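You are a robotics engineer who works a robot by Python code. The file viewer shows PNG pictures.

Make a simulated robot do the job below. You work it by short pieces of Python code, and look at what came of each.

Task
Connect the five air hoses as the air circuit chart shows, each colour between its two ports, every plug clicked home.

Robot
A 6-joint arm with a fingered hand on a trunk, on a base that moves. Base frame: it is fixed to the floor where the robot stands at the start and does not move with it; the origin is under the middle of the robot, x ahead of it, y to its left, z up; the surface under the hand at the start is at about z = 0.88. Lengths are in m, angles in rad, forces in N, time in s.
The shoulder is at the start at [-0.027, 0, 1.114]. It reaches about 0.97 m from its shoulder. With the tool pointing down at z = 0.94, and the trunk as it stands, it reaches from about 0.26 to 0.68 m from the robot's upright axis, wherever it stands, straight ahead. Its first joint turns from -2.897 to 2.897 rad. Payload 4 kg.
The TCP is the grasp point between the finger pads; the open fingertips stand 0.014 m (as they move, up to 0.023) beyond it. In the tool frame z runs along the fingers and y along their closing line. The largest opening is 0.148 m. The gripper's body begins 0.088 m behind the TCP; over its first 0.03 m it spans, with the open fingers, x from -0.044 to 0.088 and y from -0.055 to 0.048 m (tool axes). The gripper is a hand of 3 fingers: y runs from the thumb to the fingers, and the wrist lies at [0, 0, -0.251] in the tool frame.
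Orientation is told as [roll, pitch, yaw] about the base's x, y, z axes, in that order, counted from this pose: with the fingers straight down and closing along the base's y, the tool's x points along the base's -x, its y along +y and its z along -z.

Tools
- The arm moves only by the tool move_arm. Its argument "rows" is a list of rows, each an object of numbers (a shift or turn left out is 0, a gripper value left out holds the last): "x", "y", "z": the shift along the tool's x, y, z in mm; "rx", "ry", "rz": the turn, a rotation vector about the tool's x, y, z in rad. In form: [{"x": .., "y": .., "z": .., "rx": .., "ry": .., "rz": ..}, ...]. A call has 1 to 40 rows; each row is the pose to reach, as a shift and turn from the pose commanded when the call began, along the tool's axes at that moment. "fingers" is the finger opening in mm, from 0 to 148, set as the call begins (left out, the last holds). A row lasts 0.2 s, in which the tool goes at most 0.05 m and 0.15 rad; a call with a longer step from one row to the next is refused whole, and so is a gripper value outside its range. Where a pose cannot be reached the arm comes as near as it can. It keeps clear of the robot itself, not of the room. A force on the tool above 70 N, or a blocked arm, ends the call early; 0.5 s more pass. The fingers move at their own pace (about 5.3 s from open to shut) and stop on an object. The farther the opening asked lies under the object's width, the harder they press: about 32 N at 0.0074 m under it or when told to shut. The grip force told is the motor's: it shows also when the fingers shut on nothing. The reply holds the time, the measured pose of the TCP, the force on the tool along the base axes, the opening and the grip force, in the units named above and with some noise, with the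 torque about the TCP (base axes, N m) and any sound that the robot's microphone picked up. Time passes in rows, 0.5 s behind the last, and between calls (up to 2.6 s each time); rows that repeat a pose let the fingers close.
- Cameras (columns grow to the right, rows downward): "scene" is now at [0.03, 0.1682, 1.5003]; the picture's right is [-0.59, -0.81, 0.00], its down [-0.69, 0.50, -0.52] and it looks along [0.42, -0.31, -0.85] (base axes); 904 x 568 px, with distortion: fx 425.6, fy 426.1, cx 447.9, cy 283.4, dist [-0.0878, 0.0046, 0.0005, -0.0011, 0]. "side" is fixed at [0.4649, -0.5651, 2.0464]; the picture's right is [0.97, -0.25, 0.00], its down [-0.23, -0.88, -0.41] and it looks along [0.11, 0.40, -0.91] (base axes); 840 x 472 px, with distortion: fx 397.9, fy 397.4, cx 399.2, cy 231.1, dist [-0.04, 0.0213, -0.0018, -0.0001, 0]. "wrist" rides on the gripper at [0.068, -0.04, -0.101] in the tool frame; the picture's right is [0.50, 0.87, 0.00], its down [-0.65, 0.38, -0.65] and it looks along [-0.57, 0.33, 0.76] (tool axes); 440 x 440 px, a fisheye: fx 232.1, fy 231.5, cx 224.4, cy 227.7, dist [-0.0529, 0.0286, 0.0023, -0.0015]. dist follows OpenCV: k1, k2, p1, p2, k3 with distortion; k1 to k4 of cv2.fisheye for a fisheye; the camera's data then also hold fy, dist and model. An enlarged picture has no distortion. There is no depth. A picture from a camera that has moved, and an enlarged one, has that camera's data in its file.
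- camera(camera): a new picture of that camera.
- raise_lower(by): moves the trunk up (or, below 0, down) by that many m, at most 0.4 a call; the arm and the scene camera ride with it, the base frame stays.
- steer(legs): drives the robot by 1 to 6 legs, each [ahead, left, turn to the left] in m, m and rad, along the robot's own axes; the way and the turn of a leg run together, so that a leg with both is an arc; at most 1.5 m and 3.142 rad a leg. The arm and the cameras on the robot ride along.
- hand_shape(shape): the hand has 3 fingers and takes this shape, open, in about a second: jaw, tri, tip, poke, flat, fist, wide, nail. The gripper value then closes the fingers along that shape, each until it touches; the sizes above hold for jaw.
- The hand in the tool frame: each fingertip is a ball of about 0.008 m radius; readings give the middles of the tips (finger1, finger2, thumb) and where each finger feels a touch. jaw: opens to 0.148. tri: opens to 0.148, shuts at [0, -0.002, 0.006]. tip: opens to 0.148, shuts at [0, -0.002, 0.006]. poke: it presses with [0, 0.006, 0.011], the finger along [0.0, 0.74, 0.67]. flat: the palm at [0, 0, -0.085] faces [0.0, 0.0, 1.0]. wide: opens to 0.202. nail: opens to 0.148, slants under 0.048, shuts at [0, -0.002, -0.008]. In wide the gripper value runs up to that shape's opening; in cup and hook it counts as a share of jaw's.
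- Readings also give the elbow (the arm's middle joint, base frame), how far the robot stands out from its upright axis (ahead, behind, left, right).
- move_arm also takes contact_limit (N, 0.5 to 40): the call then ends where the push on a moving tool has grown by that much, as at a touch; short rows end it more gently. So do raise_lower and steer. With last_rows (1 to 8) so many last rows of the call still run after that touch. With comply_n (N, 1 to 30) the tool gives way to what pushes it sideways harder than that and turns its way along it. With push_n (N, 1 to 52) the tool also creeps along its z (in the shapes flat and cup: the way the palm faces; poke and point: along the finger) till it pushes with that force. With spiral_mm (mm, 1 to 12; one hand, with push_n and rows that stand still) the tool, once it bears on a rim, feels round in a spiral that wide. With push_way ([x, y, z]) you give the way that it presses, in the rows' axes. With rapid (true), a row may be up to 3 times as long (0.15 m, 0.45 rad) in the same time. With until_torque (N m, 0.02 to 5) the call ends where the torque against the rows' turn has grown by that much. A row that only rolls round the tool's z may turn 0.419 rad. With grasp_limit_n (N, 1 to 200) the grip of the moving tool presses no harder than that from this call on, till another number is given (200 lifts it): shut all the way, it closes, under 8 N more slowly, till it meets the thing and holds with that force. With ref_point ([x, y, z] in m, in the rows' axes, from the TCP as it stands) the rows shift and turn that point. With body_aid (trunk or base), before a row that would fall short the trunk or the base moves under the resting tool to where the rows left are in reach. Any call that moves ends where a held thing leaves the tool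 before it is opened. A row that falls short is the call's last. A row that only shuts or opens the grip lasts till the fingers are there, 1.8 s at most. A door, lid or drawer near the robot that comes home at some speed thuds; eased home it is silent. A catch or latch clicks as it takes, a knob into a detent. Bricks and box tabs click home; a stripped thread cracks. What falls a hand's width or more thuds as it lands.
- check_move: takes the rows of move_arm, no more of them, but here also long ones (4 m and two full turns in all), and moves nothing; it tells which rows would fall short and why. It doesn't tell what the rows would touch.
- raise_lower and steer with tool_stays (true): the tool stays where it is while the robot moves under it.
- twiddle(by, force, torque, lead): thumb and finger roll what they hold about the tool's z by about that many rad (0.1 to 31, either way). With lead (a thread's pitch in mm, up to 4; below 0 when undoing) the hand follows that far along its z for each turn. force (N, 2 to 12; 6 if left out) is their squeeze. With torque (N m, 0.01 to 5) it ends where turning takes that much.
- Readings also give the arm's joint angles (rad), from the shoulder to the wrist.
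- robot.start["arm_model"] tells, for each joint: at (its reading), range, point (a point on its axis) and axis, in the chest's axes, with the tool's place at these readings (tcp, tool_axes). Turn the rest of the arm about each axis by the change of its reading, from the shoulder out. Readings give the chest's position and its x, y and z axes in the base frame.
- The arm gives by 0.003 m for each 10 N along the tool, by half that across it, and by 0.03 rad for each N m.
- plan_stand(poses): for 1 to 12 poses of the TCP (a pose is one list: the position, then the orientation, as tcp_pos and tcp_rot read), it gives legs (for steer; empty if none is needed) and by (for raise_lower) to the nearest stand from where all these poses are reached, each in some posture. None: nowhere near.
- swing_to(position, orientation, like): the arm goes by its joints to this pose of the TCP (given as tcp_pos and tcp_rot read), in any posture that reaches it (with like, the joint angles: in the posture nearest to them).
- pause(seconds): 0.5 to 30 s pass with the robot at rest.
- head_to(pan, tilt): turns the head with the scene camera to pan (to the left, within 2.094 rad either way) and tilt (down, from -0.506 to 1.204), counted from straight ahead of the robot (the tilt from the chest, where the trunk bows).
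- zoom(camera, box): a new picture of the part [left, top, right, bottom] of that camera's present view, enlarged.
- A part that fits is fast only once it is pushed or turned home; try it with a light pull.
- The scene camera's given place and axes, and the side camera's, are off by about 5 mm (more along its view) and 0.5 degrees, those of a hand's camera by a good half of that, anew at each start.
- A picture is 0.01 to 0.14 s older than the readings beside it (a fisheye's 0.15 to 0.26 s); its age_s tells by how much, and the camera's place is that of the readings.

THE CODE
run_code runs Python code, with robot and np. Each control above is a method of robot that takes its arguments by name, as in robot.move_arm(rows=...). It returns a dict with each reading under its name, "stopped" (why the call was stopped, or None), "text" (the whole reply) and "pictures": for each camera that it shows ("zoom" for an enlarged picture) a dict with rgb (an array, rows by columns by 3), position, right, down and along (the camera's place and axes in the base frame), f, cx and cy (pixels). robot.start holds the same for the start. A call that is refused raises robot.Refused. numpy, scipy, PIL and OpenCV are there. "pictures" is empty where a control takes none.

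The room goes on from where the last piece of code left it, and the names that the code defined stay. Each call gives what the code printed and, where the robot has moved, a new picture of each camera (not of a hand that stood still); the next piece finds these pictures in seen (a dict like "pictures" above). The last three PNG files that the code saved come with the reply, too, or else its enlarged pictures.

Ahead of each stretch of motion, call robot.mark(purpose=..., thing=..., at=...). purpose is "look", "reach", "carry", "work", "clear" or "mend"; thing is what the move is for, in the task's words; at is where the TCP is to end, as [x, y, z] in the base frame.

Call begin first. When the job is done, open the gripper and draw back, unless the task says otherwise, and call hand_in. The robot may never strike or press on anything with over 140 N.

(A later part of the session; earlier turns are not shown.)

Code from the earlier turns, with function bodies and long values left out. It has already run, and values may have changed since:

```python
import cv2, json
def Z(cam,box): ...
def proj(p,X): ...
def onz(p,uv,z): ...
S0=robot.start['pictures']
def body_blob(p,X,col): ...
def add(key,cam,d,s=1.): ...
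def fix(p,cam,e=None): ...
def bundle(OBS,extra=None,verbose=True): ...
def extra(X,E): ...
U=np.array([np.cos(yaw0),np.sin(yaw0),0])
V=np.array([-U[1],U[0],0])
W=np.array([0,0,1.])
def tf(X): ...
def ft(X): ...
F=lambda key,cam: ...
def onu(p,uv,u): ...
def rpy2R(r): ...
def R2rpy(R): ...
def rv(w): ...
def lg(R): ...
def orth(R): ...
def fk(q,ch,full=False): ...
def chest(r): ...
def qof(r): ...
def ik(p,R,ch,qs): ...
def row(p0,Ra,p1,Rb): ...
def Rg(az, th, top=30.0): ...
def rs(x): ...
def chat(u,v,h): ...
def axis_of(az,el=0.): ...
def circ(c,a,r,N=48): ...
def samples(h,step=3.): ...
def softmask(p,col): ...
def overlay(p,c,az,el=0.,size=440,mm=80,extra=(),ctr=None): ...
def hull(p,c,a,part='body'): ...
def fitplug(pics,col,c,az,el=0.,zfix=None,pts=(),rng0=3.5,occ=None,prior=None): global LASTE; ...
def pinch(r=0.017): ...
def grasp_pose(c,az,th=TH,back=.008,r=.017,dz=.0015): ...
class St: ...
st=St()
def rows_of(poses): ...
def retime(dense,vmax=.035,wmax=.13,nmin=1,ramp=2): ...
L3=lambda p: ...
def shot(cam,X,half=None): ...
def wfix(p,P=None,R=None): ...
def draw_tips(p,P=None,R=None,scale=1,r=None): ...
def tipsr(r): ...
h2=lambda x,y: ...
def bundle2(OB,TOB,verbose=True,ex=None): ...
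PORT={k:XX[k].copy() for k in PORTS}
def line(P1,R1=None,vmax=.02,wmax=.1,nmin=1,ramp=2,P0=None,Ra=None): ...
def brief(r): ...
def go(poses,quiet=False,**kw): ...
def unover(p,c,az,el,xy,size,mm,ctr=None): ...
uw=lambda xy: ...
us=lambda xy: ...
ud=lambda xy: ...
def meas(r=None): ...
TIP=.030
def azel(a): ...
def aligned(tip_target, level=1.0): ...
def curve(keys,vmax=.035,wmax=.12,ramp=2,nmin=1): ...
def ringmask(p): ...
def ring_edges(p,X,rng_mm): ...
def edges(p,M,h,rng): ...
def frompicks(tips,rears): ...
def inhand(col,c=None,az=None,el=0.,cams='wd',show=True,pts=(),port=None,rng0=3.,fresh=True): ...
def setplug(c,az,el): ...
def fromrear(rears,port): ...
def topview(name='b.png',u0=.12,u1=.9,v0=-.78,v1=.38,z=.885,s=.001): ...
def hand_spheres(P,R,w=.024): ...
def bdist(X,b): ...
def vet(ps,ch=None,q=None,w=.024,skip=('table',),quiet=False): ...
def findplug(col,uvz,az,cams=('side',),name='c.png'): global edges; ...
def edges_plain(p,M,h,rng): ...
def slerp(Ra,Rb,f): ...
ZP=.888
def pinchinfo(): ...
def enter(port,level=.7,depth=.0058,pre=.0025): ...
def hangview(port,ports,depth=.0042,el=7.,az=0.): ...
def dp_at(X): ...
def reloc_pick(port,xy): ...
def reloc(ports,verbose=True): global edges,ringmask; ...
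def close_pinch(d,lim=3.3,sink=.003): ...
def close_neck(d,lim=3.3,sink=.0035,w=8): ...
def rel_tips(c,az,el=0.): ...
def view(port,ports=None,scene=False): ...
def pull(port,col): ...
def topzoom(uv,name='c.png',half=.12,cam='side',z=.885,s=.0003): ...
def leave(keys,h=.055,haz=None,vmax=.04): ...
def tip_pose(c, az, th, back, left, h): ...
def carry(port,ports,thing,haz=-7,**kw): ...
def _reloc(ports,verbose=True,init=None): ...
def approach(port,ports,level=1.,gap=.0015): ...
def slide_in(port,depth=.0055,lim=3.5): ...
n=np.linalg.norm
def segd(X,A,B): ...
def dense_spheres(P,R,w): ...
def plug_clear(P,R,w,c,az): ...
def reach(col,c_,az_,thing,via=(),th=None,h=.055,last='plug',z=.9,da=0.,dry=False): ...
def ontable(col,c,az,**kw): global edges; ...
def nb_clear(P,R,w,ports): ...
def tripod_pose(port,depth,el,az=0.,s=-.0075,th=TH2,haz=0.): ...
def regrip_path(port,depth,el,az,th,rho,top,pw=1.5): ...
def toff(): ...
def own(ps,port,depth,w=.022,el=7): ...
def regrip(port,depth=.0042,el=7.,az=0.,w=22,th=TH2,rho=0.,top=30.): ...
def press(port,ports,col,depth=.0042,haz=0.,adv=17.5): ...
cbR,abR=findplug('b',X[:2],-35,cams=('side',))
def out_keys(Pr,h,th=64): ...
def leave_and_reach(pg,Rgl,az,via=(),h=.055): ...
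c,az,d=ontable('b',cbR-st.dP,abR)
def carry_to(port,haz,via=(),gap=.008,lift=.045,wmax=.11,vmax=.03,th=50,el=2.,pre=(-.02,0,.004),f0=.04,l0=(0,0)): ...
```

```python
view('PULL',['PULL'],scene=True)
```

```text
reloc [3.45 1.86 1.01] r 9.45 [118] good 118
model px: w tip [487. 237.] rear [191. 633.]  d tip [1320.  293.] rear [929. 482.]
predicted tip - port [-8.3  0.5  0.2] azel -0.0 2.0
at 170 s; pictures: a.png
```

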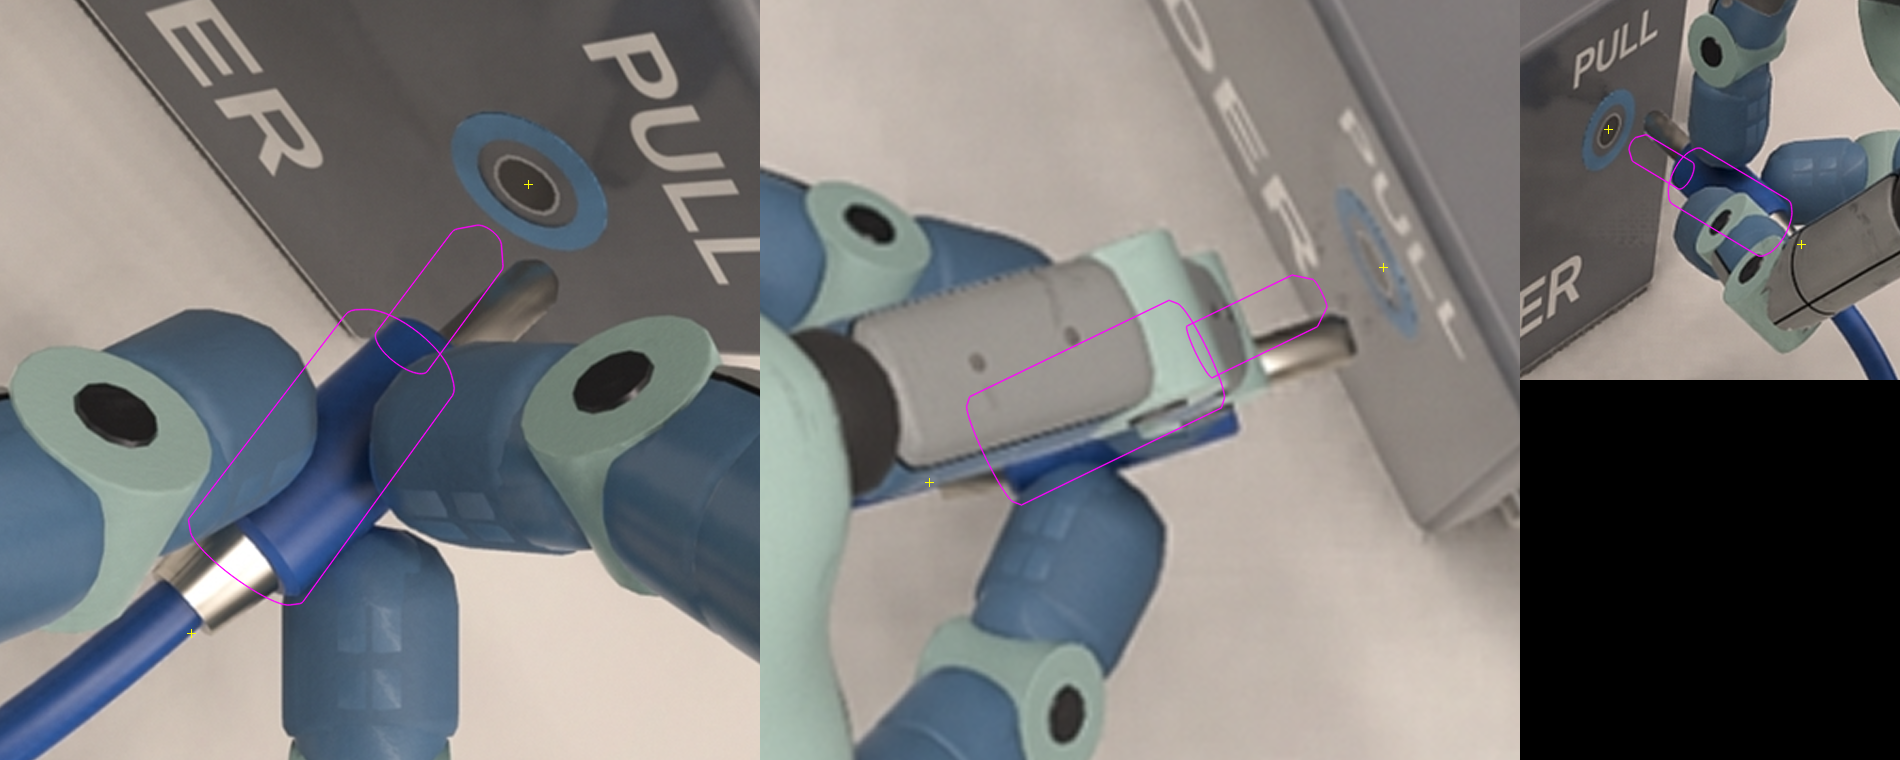

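```python
g=frompicks(dict(w=(543,272),d=(1354,339)),dict(w=(184,600),d=(941,470))); setplug(*g)
print((tf(g[0]+TIP*axis_of(*g[1:])-PORT['PULL'])*1e3).round(1))
P1,R1=aligned(PORT['PULL']+.006*U,level=.6); print(azel(R1[:,2])); e=vet([(P1-st.dP,R1)],w=.012)
if e[0]<1e-3: approach('PULL',['PULL'],level=.6,gap=.002)
```

```text
picks: len 51.4 [0.33 0.33] [0.1 0.1] azel [-8.3  9. ] tip [ 0.5886 -0.5597  0.9385]
[-7.5 -5.9  3.3]
(np.float64(3.5863981665283107), np.float64(-47.36462769093609))
rows 1 ik err 0.0000 max dq 0.34 qmin [ 0.77  1.14  0.64 -2.26 -0.98  2.81] qmax [ 0.77  1.14  0.64 -2.26 -0.98  2.81] {'cyl': (9, 'f1dip', 0)}
t 171.3 tcp [ 0.5565 -0.5536  0.9466] err [2.1 0.3 1.6] rot [-0.001 -0.003 -0.003] F [ 0.2  0.3 -0.4] w 0.0137 g 3.4 q [ 0.78  1.12  0.69 -2.25 -0.97  2.78]
    tips [[8.3, 5.7, 4.0], [-12.5, 7.5, 5.3], [-0.1, -14.1, 5.3]] touch [[0.0045, 0.0051, 0.0122], [-0.0108, 0.0027, 0.0072], [-0.004, -0.0107, 0.0061]]
reloc [3.97 1.96 1.27] r 9.47 [95] good 87
model px: w tip [514. 259.] rear [145. 593.]  d tip [1320.  292.] rear [929. 483.]
predicted tip - port [-1.5  0.1  0.3] azel -0.0 3.6
at 172 s; pictures: scene, wrist, side, a.png
```

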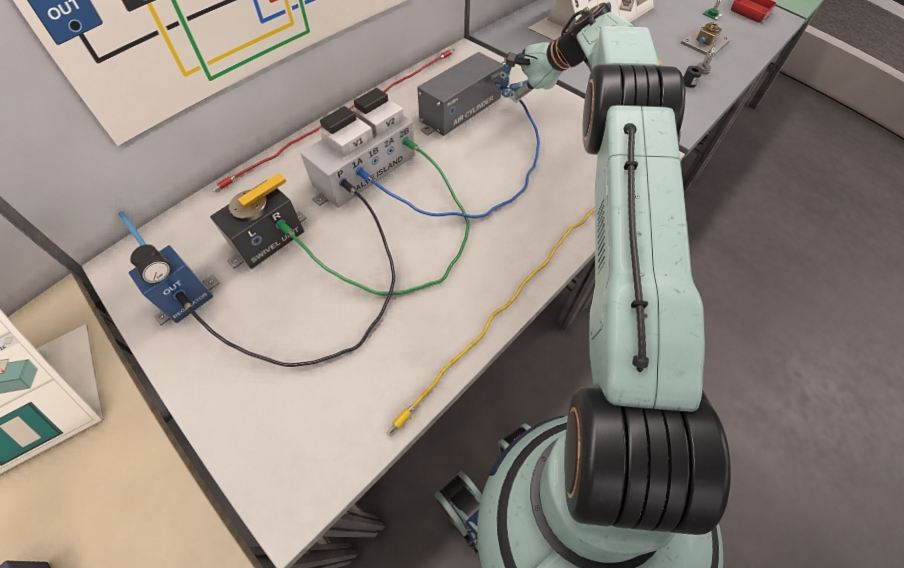

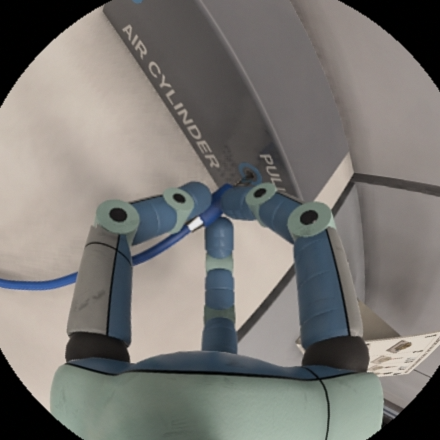

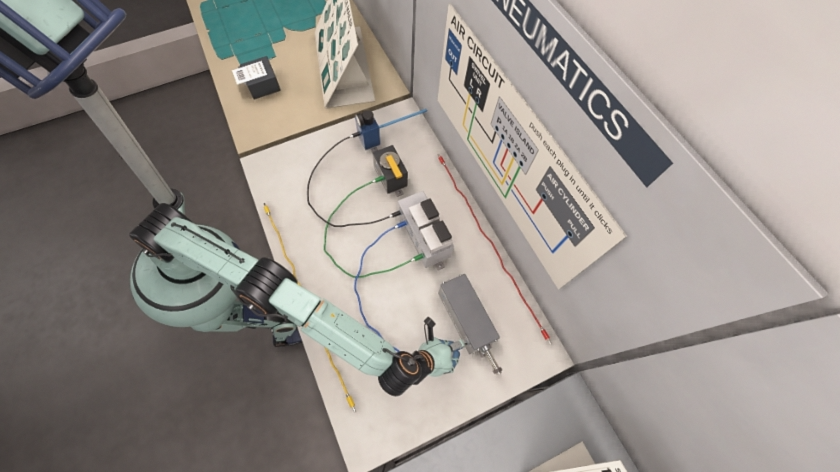

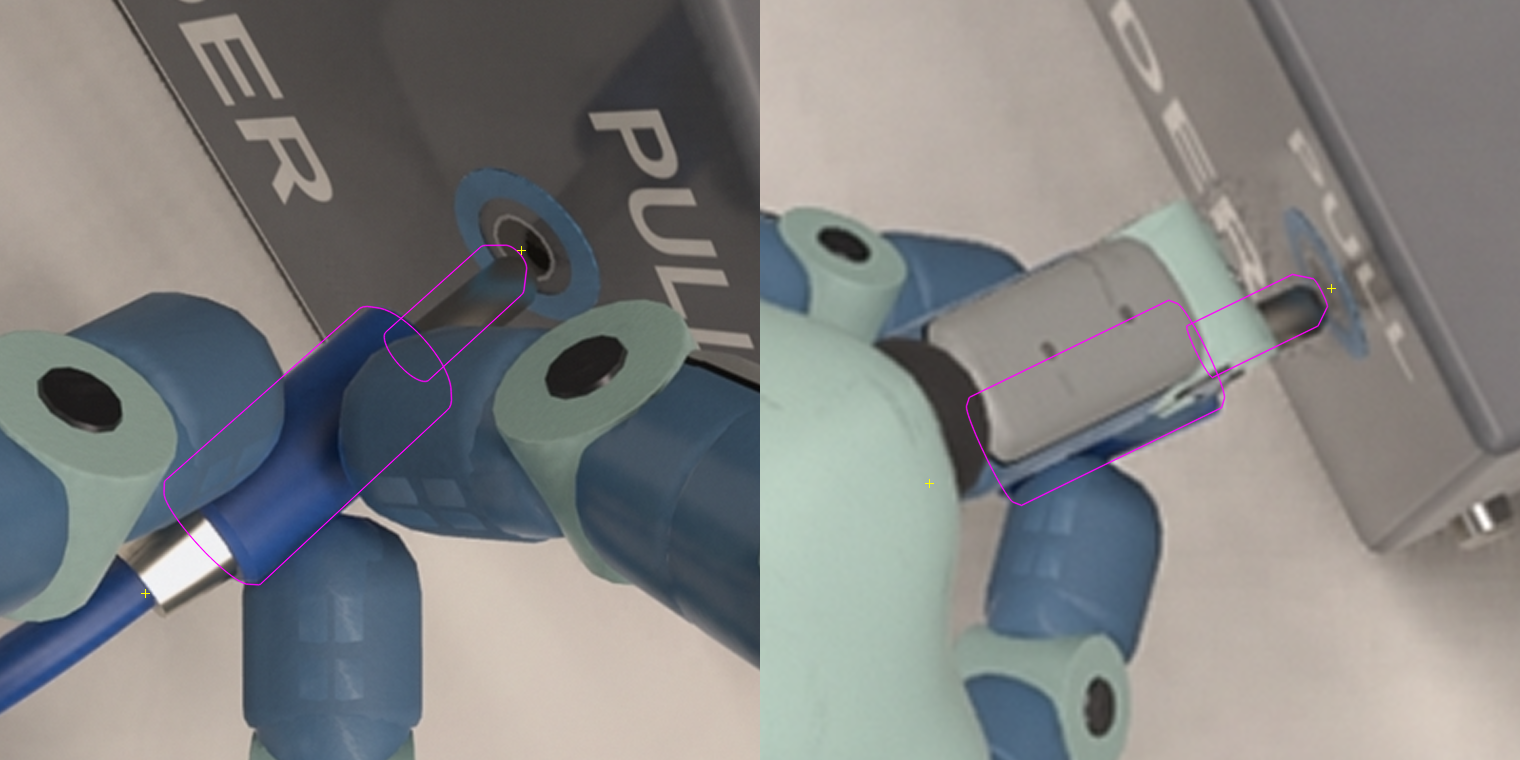

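```python
reloc_pick('PULL',(523,245))
g=frompicks(dict(w=(523,268),d=(1322,305)),dict(w=(142,580),d=(929,475))); setplug(*g)
print((tf(g[0]+TIP*axis_of(*g[1:])-PORT['PULL'])*1e3).round(1))
e=vet([(st.P+.009*U+.001*V-.001*W,st.R)],w=.012)
if e[0]<1e-3:
    r=slide_in('PULL',depth=.0058); view('PULL',['PULL'],scene=True)
```

```text
dP [3.55 1.58 1.19]
picks: len 51.1 [0.06 0.06] [0.15 0.15] azel [-2.5  4.9] tip [ 0.594  -0.5551  0.9364]
[-2.1 -1.3  1.2]
rows 1 ik err 0.0000 max dq 0.04 qmin [ 0.77  1.14  0.65 -2.26 -0.98  2.81] qmax [ 0.77  1.14  0.65 -2.26 -0.98  2.81] {'cyl': (8, 'f1dip', 0)}
t 175.1 tcp [ 0.5554 -0.5509  0.9437] err [0. 0. 0.] rot [0. 0. 0.] F [ 0.7 -0.3  0.1] w 0.0117 g 0.0 q [ 0.78  1.11  0.7  -2.24 -0.96  2.77]
    tips [[11.8, 6.0, 5.5], [-11.6, 6.6, 5.6], [-0.1, -14.1, 5.3]] touch None
    !! stopped in row 1: the held thing left the tool; the commanded pose is now the measured one
reloc [ 2.64 -1.06  1.93] r 9.48 [97] good 89
model px: w tip [520. 266.] rear [134. 581.]  d tip [1325.  300.] rear [923. 473.]
predicted tip - port [-2.  -1.1  0.8] azel -2.7 5.1
at 175 s; pictures: scene, wrist, side, a.png
```

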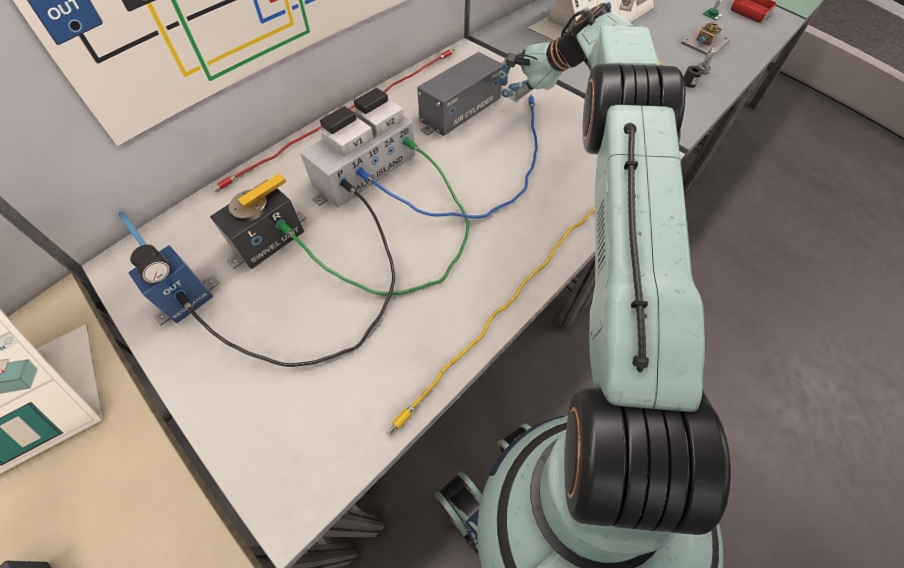

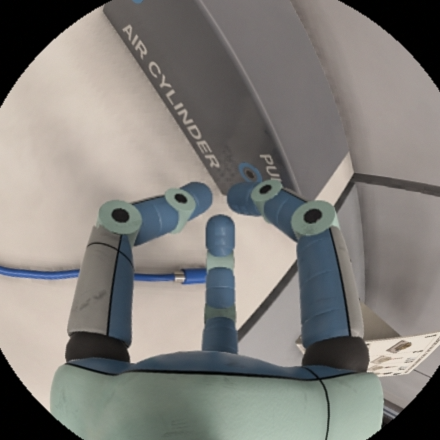

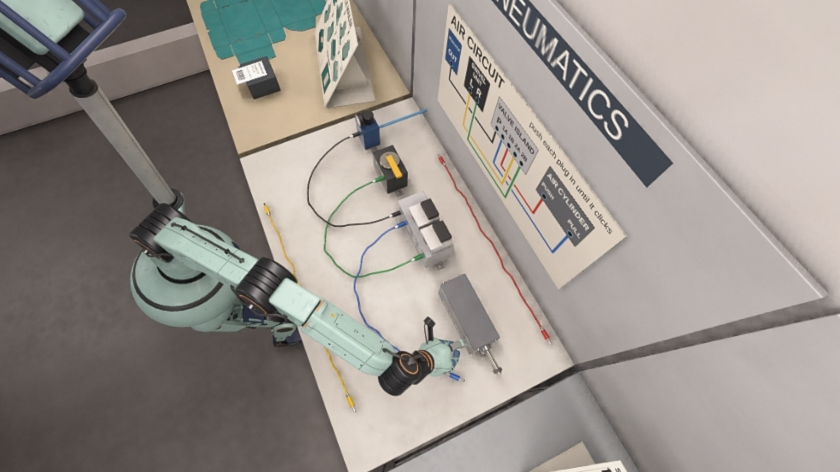

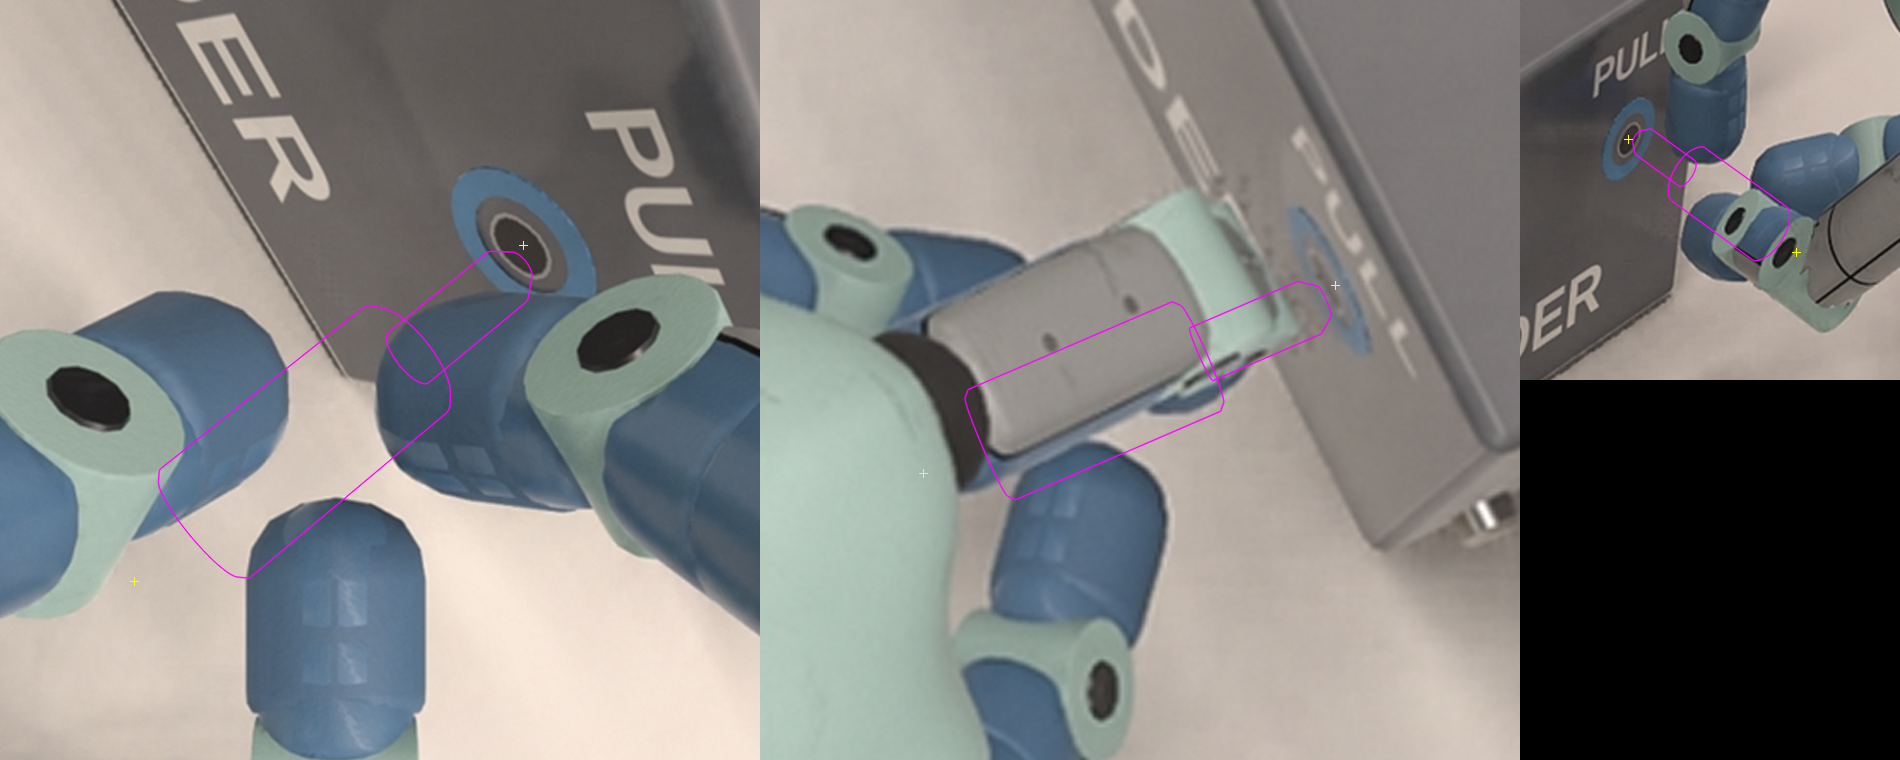

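```python
p=fix(seen['side'],'side'); X=tf(onz(p,(454,377),ZP)); print(X)
cbR,abR=findplug('b',X[:2],-45,cams=('side','scene'))
# back to the commanded-frame convention (commanded = measured - usual sag)
print(tf(st.P),tf(st.dP))
pg,Rgl=grasp_pose(cbR-ft([.0035,.001,.001]),abR,52,back=.008); pg[2]=.9
ps=curve([(pg-.012*axis_of(abR)+.035*W,slerp(Rgl,st.R,.05)),(pg,Rgl)],vmax=.03,wmax=.12,ramp=2); vet(ps)
```

```text
[ 0.5286 -0.6164  0.888 ]
found b [ 0.5302 -0.6162  0.8881] -48.4 [78, 72] 0.14
[ 0.5554 -0.5509  0.9437] [ 0.0026 -0.0011  0.0019]
rows 11 ik err 0.0000 max dq 0.45 qmin [ 0.67  0.86  0.8  -2.2  -0.9   1.64] qmax [ 0.78  1.07  1.31 -0.52 -0.09  2.74] {'cyl': (17, 'f1dip', 0), 'table': (13, 'f2pip', 10)}
at 175 s; pictures: c.png
```

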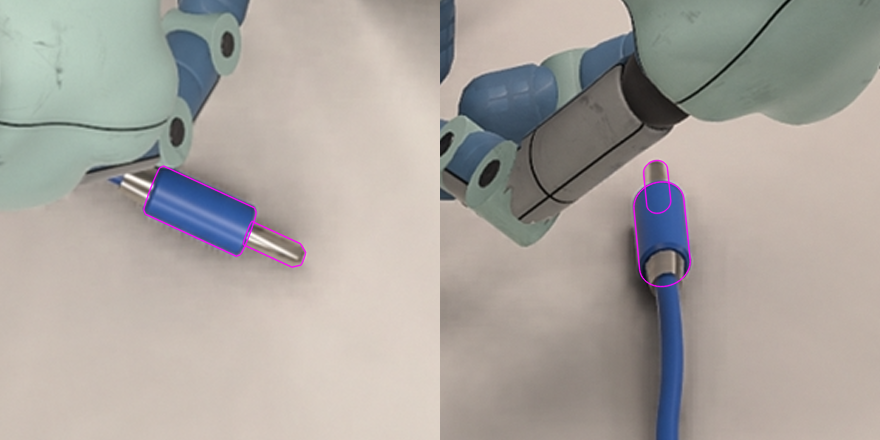

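```python
def qs(ps,q=None,ch=None):
    ch=ch or chest(st.last); q=qof(st.last) if q is None else q; Q=[]
    for P,R in ps: q,e=ik(P,R,ch,q); Q.append(np.r_[q,e])
    return np.array(Q)
for th in (52,55,57):
    pg,Rgl=grasp_pose(cbR-ft([.0035,.000,.001]),abR,th,back=.008); pg[2]=.9
    ps=curve([(pg-.015*axis_of(abR)+.032*W,slerp(Rgl,st.R,.05)),(pg,Rgl)],vmax=.03,wmax=.11,ramp=2); vet(ps); print(qs(ps).round(2)[:,2:6].T)
```

```text
rows 12 ik err 0.0000 max dq 0.42 qmin [ 0.67  0.85  0.81 -2.2  -0.9   1.62] qmax [ 0.78  1.06  1.34 -0.5  -0.09  2.74] {'cyl': (17, 'f1dip', 0), 'table': (13, 'f2pip', 11)}
[[ 0.81  0.93  1.06  1.16  1.23  1.28  1.31  1.33  1.34  1.31  1.27  1.25]
 [-2.2  -2.15 -2.06 -1.98 -1.88 -1.77 -1.65 -1.48 -1.23 -0.81 -0.6  -0.5 ]
 [-0.9  -0.82 -0.71 -0.61 -0.51 -0.42 -0.33 -0.25 -0.17 -0.11 -0.1  -0.09]
 [ 2.74  2.7   2.66  2.63  2.6   2.56  2.51  2.43  2.26  1.9   1.72  1.62]]
rows 12 ik err 0.0000 max dq 0.43 qmin [ 0.66  0.85  0.81 -2.2  -0.9   1.35] qmax [ 0.78  1.06  1.37 -0.22 -0.18  2.73] {'cyl': (17, 'f1dip', 0), 'table': (10, 'f2pip', 11)}
[[ 0.81  0.94  1.08  1.18  1.25  1.31  1.34  1.37  1.37  1.35  1.31  1.28]
 [-2.2  -2.14 -2.04 -1.93 -1.8  -1.65 -1.47 -1.22 -0.86 -0.43 -0.29 -0.22]
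 [-0.9  -0.81 -0.7  -0.6  -0.51 -0.42 -0.34 -0.27 -0.21 -0.18 -0.18 -0.18]
 [ 2.73  2.69  2.63  2.57  2.51  2.44  2.33  2.16  1.88  1.52  1.4   1.35]]
rows 12 ik err 0.0000 max dq 0.38 qmin [ 0.66  0.85  0.81 -2.2  -0.9   1.28] qmax [ 0.78  1.06  1.39 -0.15 -0.23  2.73] {'cyl': (17, 'f1dip', 0), 'table': (8, 'f2pip', 11)}
[[ 0.81  0.94  1.08  1.19  1.27  1.32  1.36  1.39  1.39  1.37  1.33  1.31]
 [-2.2  -2.13 -2.02 -1.89 -1.75 -1.57 -1.35 -1.07 -0.7  -0.32 -0.2  -0.15]
 [-0.9  -0.81 -0.7  -0.6  -0.51 -0.42 -0.35 -0.29 -0.25 -0.23 -0.24 -0.24]
 [ 2.73  2.68  2.61  2.54  2.46  2.35  2.21  2.    1.72  1.41  1.32  1.28]]
at 175 s; pictures: none, as the robot has not moved
```

```python
pg,Rgl=grasp_pose(cbR-ft([.0035,.000,.001]),abR,55,back=.008); pg[2]=.9
ps=curve([(pg-.015*axis_of(abR)+.032*W,slerp(Rgl,st.R,.05)),(pg,Rgl)],vmax=.022,wmax=.095,ramp=2); e=vet(ps)
robot.mark(purpose='mend',thing='blue hose plug that slipped onto the table',at=L3(pg))
r=go(ps,fingers=24); st.dP=ft([.0035,.0015,.001])
```

```text
rows 13 ik err 0.0000 max dq 0.39 qmin [ 0.66  0.85  0.8  -2.2  -0.91  1.35] qmax [ 0.78  1.07  1.37 -0.22 -0.18  2.73] {'cyl': (17, 'f1dip', 0), 'table': (10, 'f2pip', 12)}
t 178.1 tcp [ 0.522  -0.6112  0.901 ] err [ 0.6 -1.1  1. ] rot [0.002 0.003 0.005] F [-0.5 -0.1  0.6] w 0.0239 g 0.0 q [ 0.67  0.96  1.27 -0.28 -0.17  1.4 ]
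    tips [[18.7, 10.5, 5.7], [-17.2, 9.7, 6.4], [0.6, -18.5, 6.0]] touch None
at 178 s; pictures: scene, wrist, side
```

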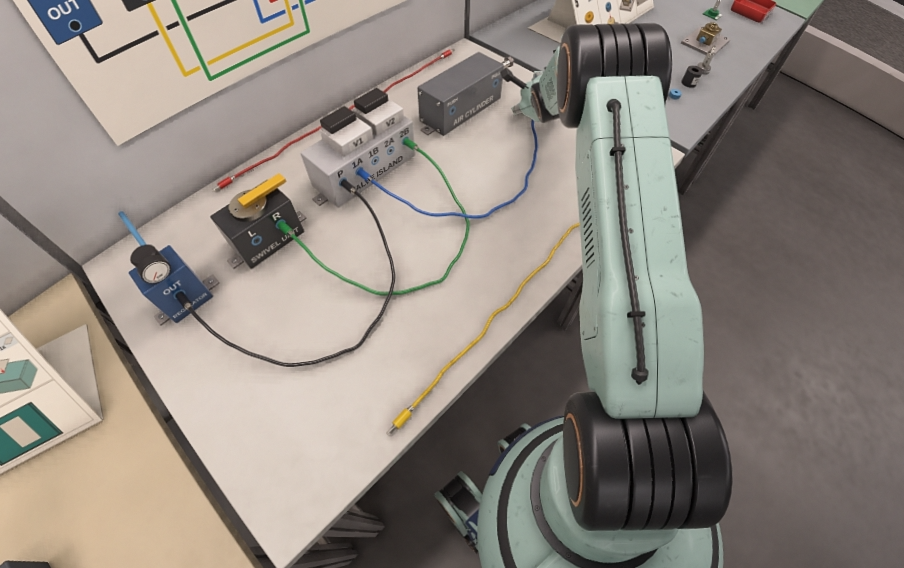

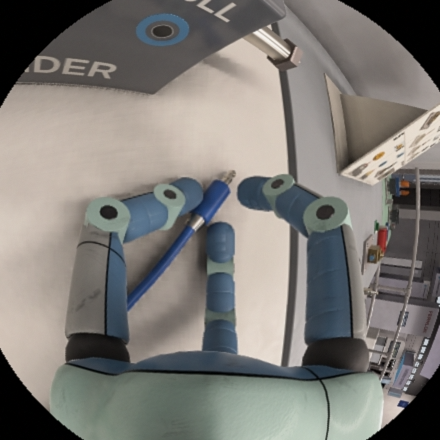

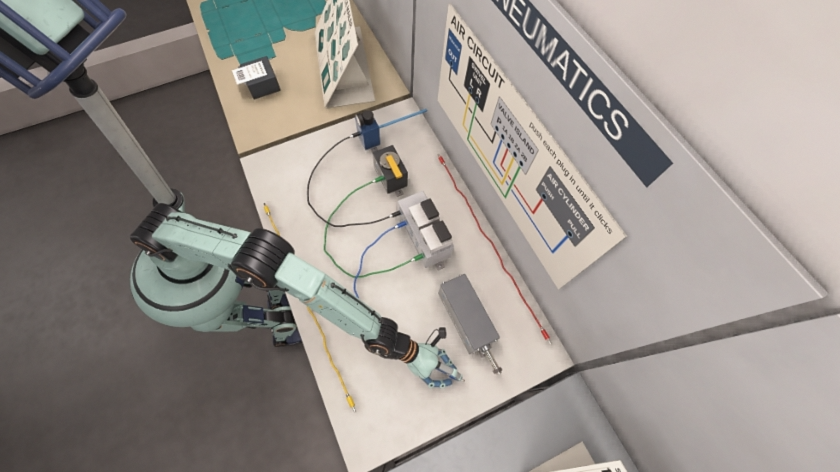

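```python
c,az,d=ontable('b',cbR-st.dP,abR)
```

```text
on table [ 0.5276 -0.6151  0.8872] -49.6 [66] 0.09 hand should go: along -0.2 left 1.5
at 178 s; pictures: c.png
```

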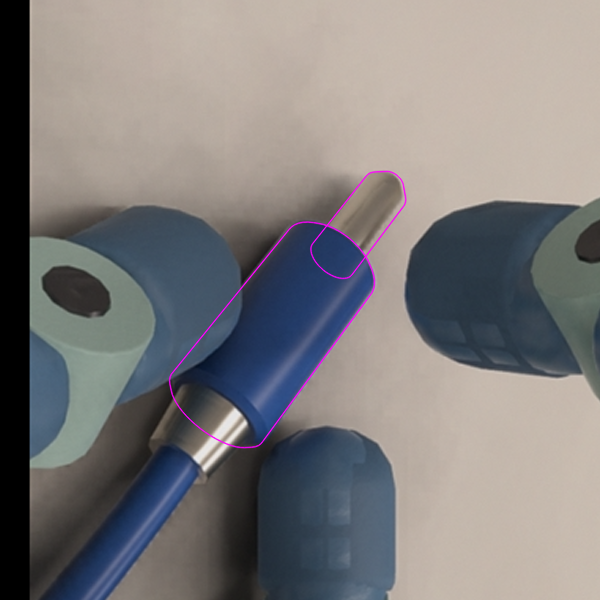

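```python
def close_pinch(d,lim=3.3,sink=.004):
    P_=st.P.copy()
    r=go([(P_+d*min(1,(i+1)/2)-sink*f*W,st.R) for i,f in enumerate([.3,.6,.9,1,1])],fingers=12,grasp_limit_n=lim)
    t=r.get('touch'); tp=np.array(r['fingertips'])
    ok=bool(t and t[1] and t[2] and n(tp[1]-tp[2])>.0225)
    print('pinch dist %.1f'%(n(tp[1]-tp[2])*1e3),'ok',ok)
    a=axis_of(azel(st.R[:,2])[0]); st.at=st.R.T@a; st.ct=(tp[1]+tp[2])/2+.0085*st.at-.0025*st.R.T@W
    return ok
def dp_at(X):
    v=tf(X)[1]; return ft([np.interp(v,[-.55,-.27,.03],[.0035,.0014,0]),.0016,.001])
def carry_to(port,haz,via=(),gap=.007,lift=.045,wmax=.11,vmax=.03,th=47,el=3.,paz=0.,pre=(-.02,0,.004),f0=.04,l0=(0,0)):
    R1=Rg(haz,th); mid=np.array([-.0065,-.003,.0058]); back=.0085
    a=axis_of(paz,el); P1=PORT[port]-gap*U-(TIP+back)*a+.0022*W-R1@mid-dp_at(PORT[port])
    ps=curve([(st.P+ft([l0[0],l0[1],lift]),slerp(st.R,R1,f0))]+list(via)+[(P1+ft(pre),slerp(R1,st.R,.03)),(P1,R1)],wmax=wmax,vmax=vmax,ramp=3)
    return ps+[ps[-1]]*2,R1.T@a,mid+R1.T@(back*a-.0022*W)
if close_pinch(d,sink=.0048):
    carry('PULL',['PULL'],'blue hose plug to port PULL',haz=2,lift=.035,th=45,el=5,paz=-3,pre=(-.004,-.003,.012),f0=.12,wmax=.085,vmax=.02)
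```

```text
t 179.3 tcp [ 0.5223 -0.6082  0.8972] err [-0.1  0.8  2. ] rot [-0.001 -0.002  0.004] F [0.4 0.1 4.3] w 0.014 g 2.9 q [ 0.66  0.97  1.27 -0.26 -0.18  1.38]
    tips [[10.1, 6.4, 4.4], [-13.1, 8.5, 6.4], [-0.1, -13.1, 5.8]] touch [None, [-0.0101, 0.004, 0.006], [-0.0037, -0.011, 0.0094]]
pinch dist 25.2 ok True
rows 17 ik err 0.0000 max dq 0.43 qmin [ 0.67  0.91  0.83 -2.15 -0.91  1.4 ] qmax [ 0.8   1.07  1.29 -0.29 -0.17  2.67] {'cyl': (24, 'f1dip', 14), 'table': (10, 'thpip', 0)}
t 182.8 tcp [ 0.5478 -0.5523  0.9424] err [-0.5  0.4  0.2] rot [ 0.001 -0.002  0.005] F [ 0.2 -0.5 -0.7] w 0.0142 g 2.7 q [ 0.79  1.08  0.81 -2.15 -0.92  2.67]
    tips [[10.1, 6.4, 4.4], [-14.1, 6.8, 5.0], [0.3, -13.8, 6.2]] touch [None, [-0.0108, 0.0024, 0.0067], [-0.0039, -0.01, 0.0064]]
    !! mean force: [-0.02, 0.29, 0.01]
reloc [1.99 0.35 0.49] r 9.48 [116] good 116
model px: w tip [513. 264.] rear [143. 587.]  d tip [1326.  301.] rear [923. 472.]
predicted tip - port [-8.5 -1.2 -0.5] azel -3.0 5.0
at 183 s; pictures: scene, wrist, side, a.png
```

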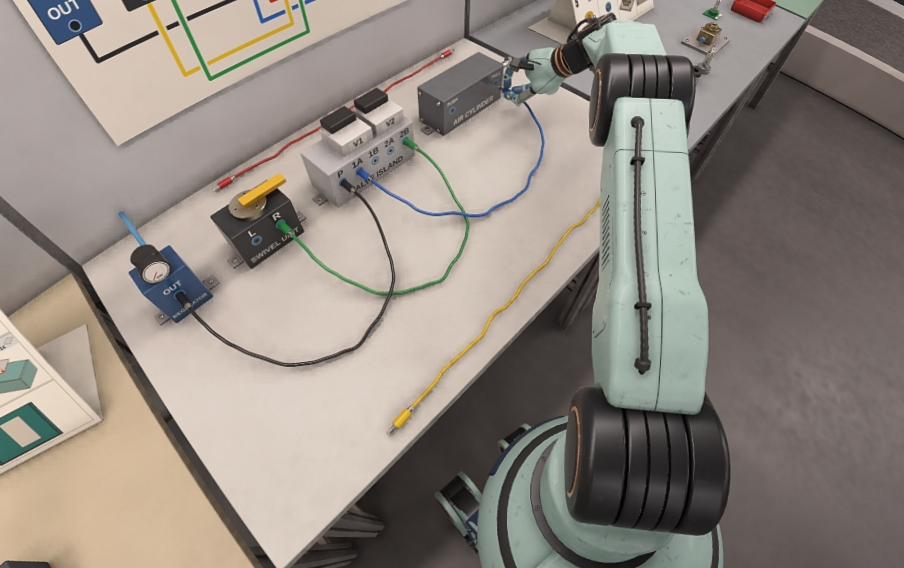

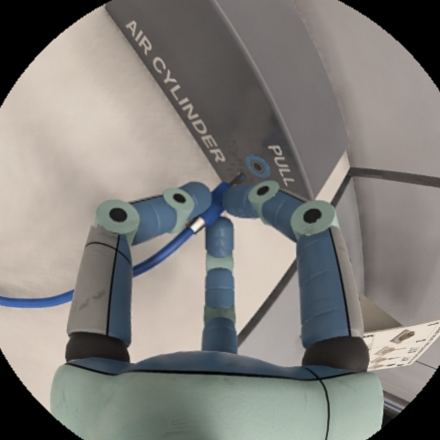

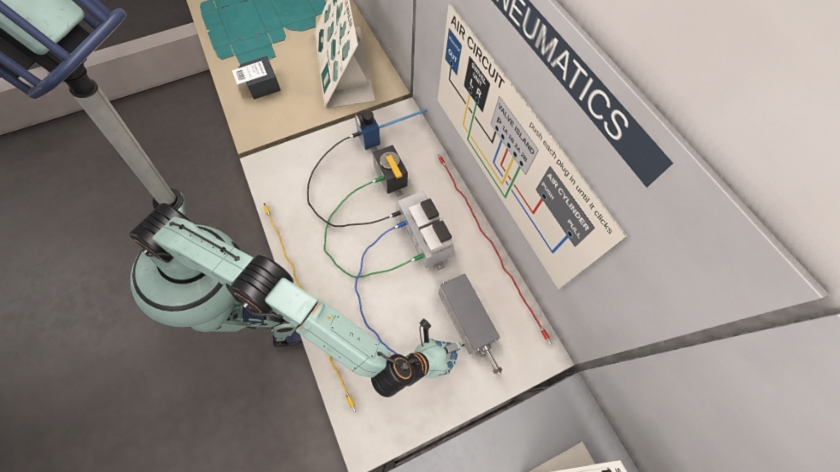

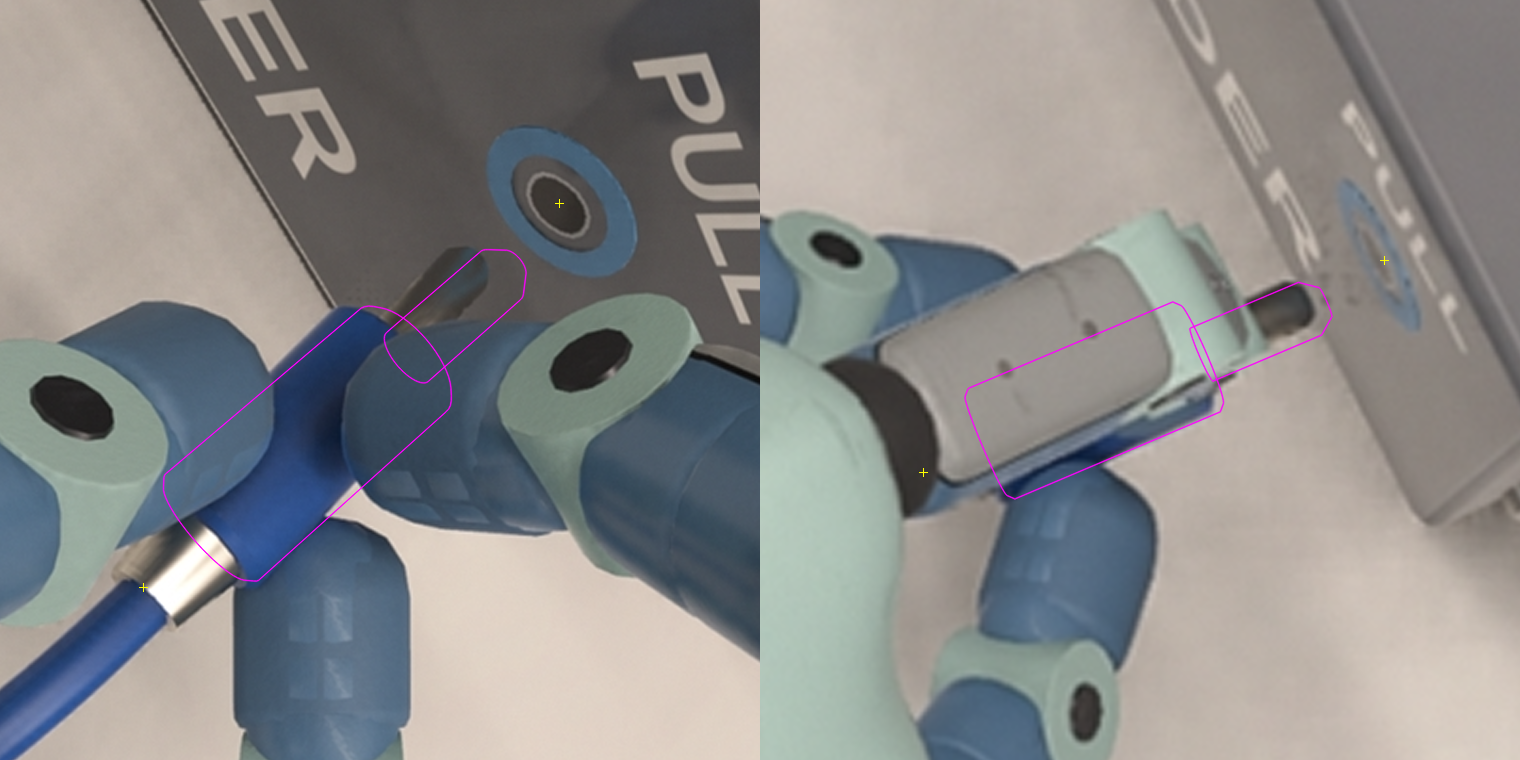

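```python
def wbox():
    P=st.P+st.dP; c=P+st.R@st.ct; a=st.R@st.at; u=proj(fix(wfix(S0['wrist'],P),'wrist'),c+.01*a); return [u[0]-62,u[1]-62,u[0]+62,u[1]+62]
def feat(p,col):
    im=np.asarray(p['rgb']).astype(np.float32); s=im.sum(-1)+30; R_,G_,B_=im[...,0],im[...,1],im[...,2]
    f={'b':(B_-G_)/s/.22,'y':(G_-B_)/s/.22,'r':(R_-G_)/s/.3}[col]
    return cv2.GaussianBlur(np.clip(f*2-.8,0,1),(0,0),1.5)
def keepref(col,pts):
    st.ref=(st.wraw,wbox(),col,[np.array(st.un['w'](p)) for p in pts],n(st.un['w']((1,0))-st.un['w']((0,0))))
def creep():
    ref,box,col,pts,s=st.ref; cur=Z('wrist',box); A,B=feat(ref,col),feat(cur,col); out=[]
    for p in pts:
        x,y=np.round(p).astype(int); h=int(38*s); m=int(30*s)
        M=cv2.matchTemplate(B[y-h-m:y+h+m+1,x-h-m:x+h+m+1],A[y-h:y+h+1,x-h:x+h+1],cv2.TM_SQDIFF); j=np.unravel_index(M.argmin(),M.shape)
        out.append(np.array([j[1]-m,j[0]-m])/s*.1)
    t=out[0]+.55*(out[0]-out[1]); print('creep mm front',out[0].round(1),'rear',out[1].round(1),'tip',t.round(1)); return n(t)
def enter(port,ports,level=.7,depth=.0058,tol=.9):
    if creep()>tol: view(port,ports); return False
    P1,R1=aligned(PORT[port]-.002*U,level=level); P1=P1-st.dP
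    e=vet([(P1+.008*U,R1)],w=.012,quiet=True)
    if e[0]>1e-3: print('out of reach'); return False
    robot.mark(purpose='work',thing='set the plug into port '+port,at=L3(P1+.007*U))
    r=go(line(P1,R1,vmax=.004,wmax=.06,ramp=1))
    if r['stopped'] or creep()>tol: view(port,ports); return False
    reloc(ports); r=slide_in(port,depth=depth); view(port,ports); return True
keepref('b',[(345,315),(225,545)])
g=frompicks(dict(w=(477,257),d=(1313,305)),dict(w=(148,600),d=(915,479))); setplug(*g)
print((tf(g[0]+TIP*axis_of(*g[1:])-PORT['PULL'])*1e3).round(1))
print(enter('PULL',['PULL'],level=1.))
```

```text
picks: len 52.6 [0.25 0.25] [0.29 0.29] azel [-1.7 -2.2] tip [ 0.5873 -0.5542  0.9298]
[-8.9 -0.5 -5.4]
creep mm front [0. 0.] rear [0. 0.] tip [0. 0.]
t 183.7 tcp [ 0.554  -0.554   0.9478] err [-0.6 -0.7  1.7] rot [ 0.001  0.    -0.001] F [ 0.3 -0.2 -0.7] w 0.0142 g 2.9 q [ 0.79  1.1   0.76 -2.12 -0.94  2.64]
    tips [[10.1, 6.4, 4.4], [-14.1, 6.8, 5.0], [0.3, -13.8, 6.2]] touch [None, [-0.0113, 0.0017, 0.0073], [-0.0036, -0.01, 0.007]]
creep mm front [0. 0.] rear [0. 0.] tip [0. 0.]
reloc [2.1  0.18 0.64] r 9.47 [88] good 88
t 185.3 tcp [ 0.5606 -0.5539  0.9467] err [-1.7 -0.8  0.7] rot [-0.001  0.002 -0.   ] F [-1.4 -0.8 -0.4] w 0.0149 g 2.9 q [ 0.79  1.12  0.72 -2.13 -0.95  2.67]
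    tips [[10.1, 6.4, 4.4], [-12.5, 7.2, 5.1], [0.3, -13.8, 6.2]] touch [None, [-0.0106, 0.001, 0.0054], [-0.0043, -0.0097, 0.0065]]
reloc [ 0.84  0.3  -0.01] r 9.45 [72] good 63
model px: w tip [495. 260.] rear [168. 600.]  d tip [1318.  294.] rear [930. 481.]
predicted tip - port [ 4.5  0.1 -0.7] azel 0.0 0.0
True
at 185 s; pictures: scene, wrist, side, a.png
```

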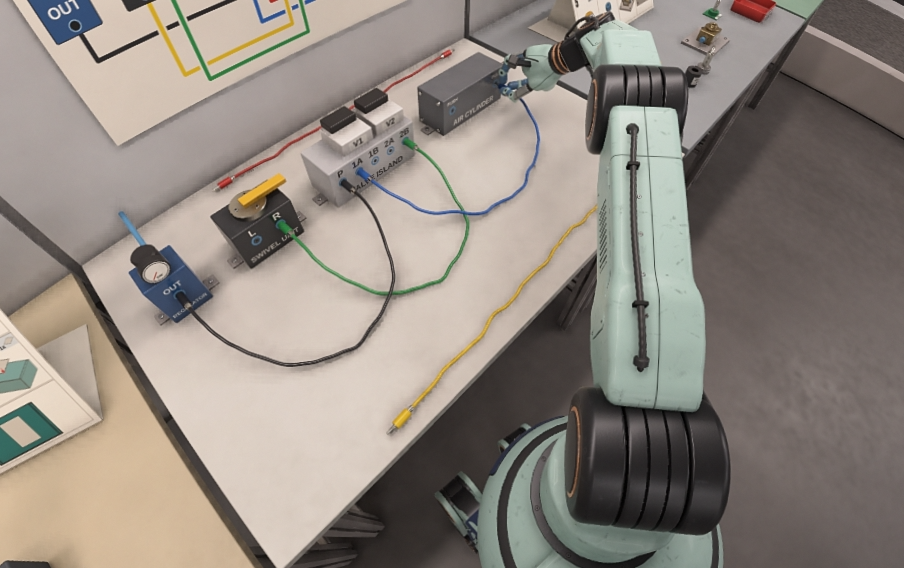

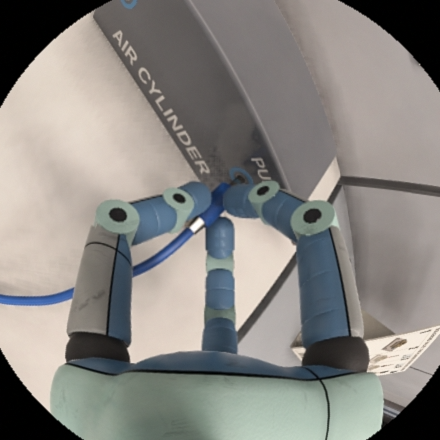

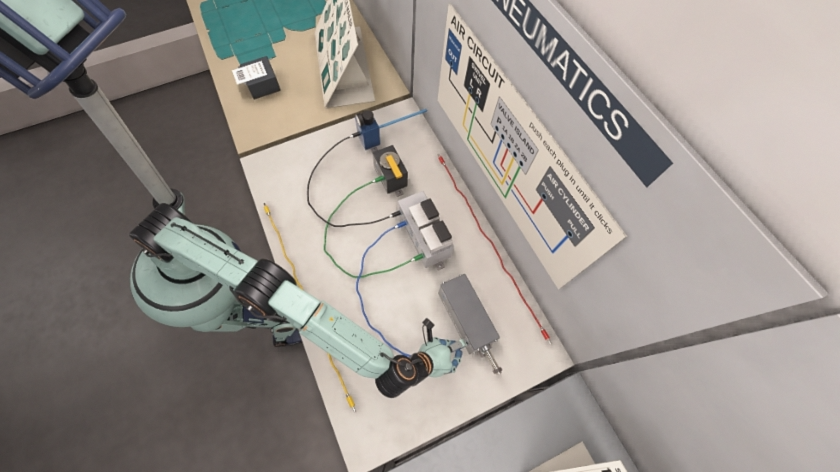

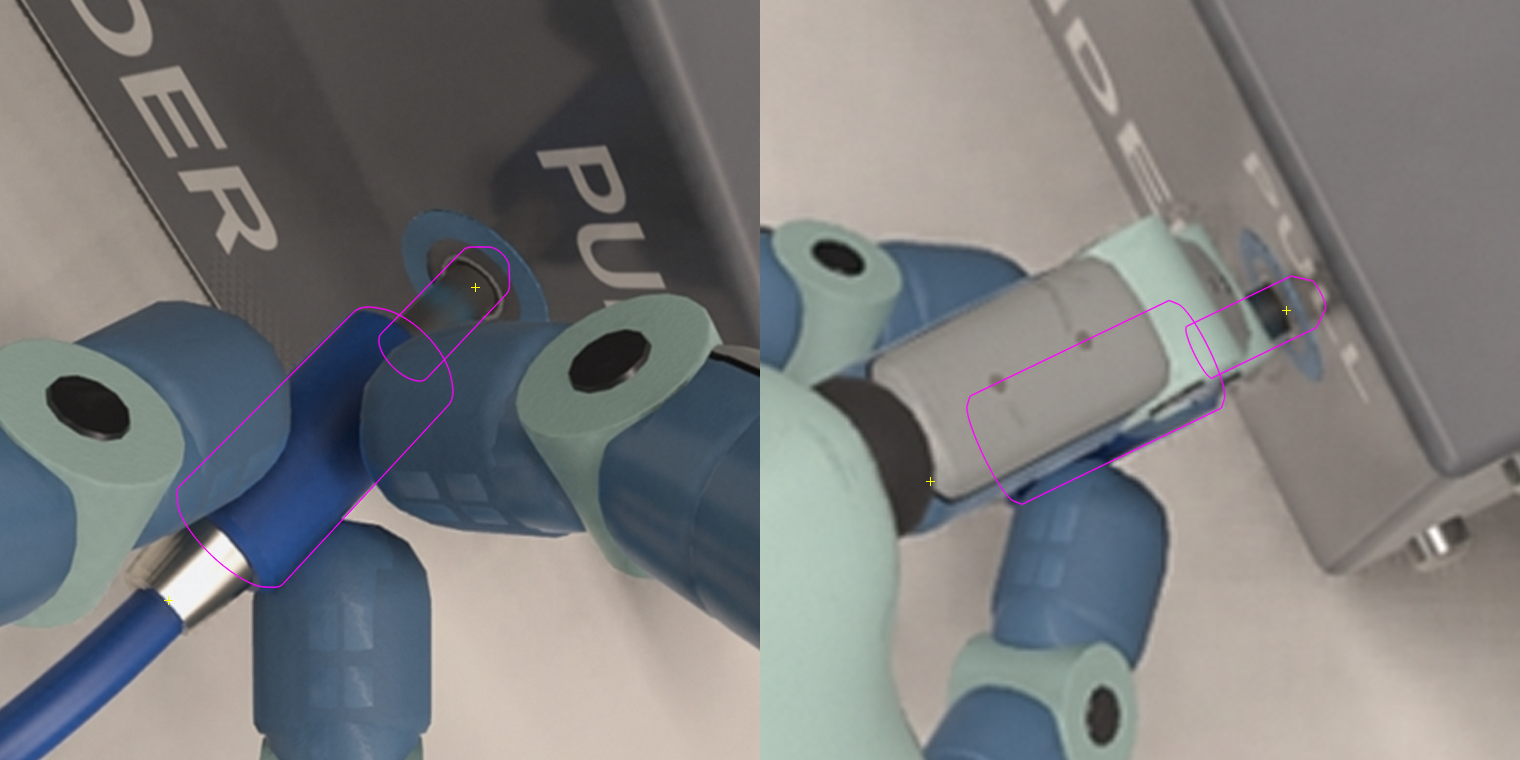

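```python
r=go([(st.P+.0011*U,st.R)],contact_limit=3.)
ps=regrip_path('PULL',.0042,5,-4,72,0,30); e=vet(ps,w=.022)
if e[0]<1e-3 and not r['stopped']:
    r=regrip('PULL',.0042,el=5,az=-4); hangview('PULL',['PULL'],.0042,5,-4)
```

```text
t 185.8 tcp [ 0.5628 -0.5539  0.9468] err [-0.6 -0.8  0.8] rot [-0.001  0.002 -0.   ] F [-3.  -0.1 -0.4] w 0.015 g 3.5 q [ 0.78  1.12  0.72 -2.13 -0.95  2.68]
    tips [[10.1, 6.4, 4.4], [-12.5, 7.2, 5.1], [-0.1, -15.6, 6.0]] touch [None, [-0.0102, 0.001, 0.0056], [-0.0041, -0.0102, 0.0064]]
rows 7 ik err 0.0000 max dq 0.20 qmin [ 0.78  1.09  0.74 -2.12 -1.    1.98] qmax [ 0.83  1.13  1.05 -1.38 -0.9   2.66] {'cyl': (6, 'f1tip', 0)}
t 188.1 tcp [ 0.5556 -0.551   0.9367] err [-0.6 -0.4  1.7] rot [ 0.     0.    -0.001] F [ 0.5  0.1 -0.6] w 0.0223 g 0.1 q [ 0.83  1.13  1.03 -1.39 -1.    2.  ]
    tips [[15.2, 9.4, 5.2], [-16.2, 9.1, 5.0], [0.1, -19.9, 6.2]] touch None
reloc [ 2.14  0.34 -0.15] r 9.45 [55] good 55
model px: w tip [444. 271.] rear [252. 598.]  d tip [1327.  305.] rear [921. 468.]
predicted tip - port [ 4.2 -0.3  0.4] azel -4.0 5.0
at 188 s; pictures: scene, wrist, side, a.png
```

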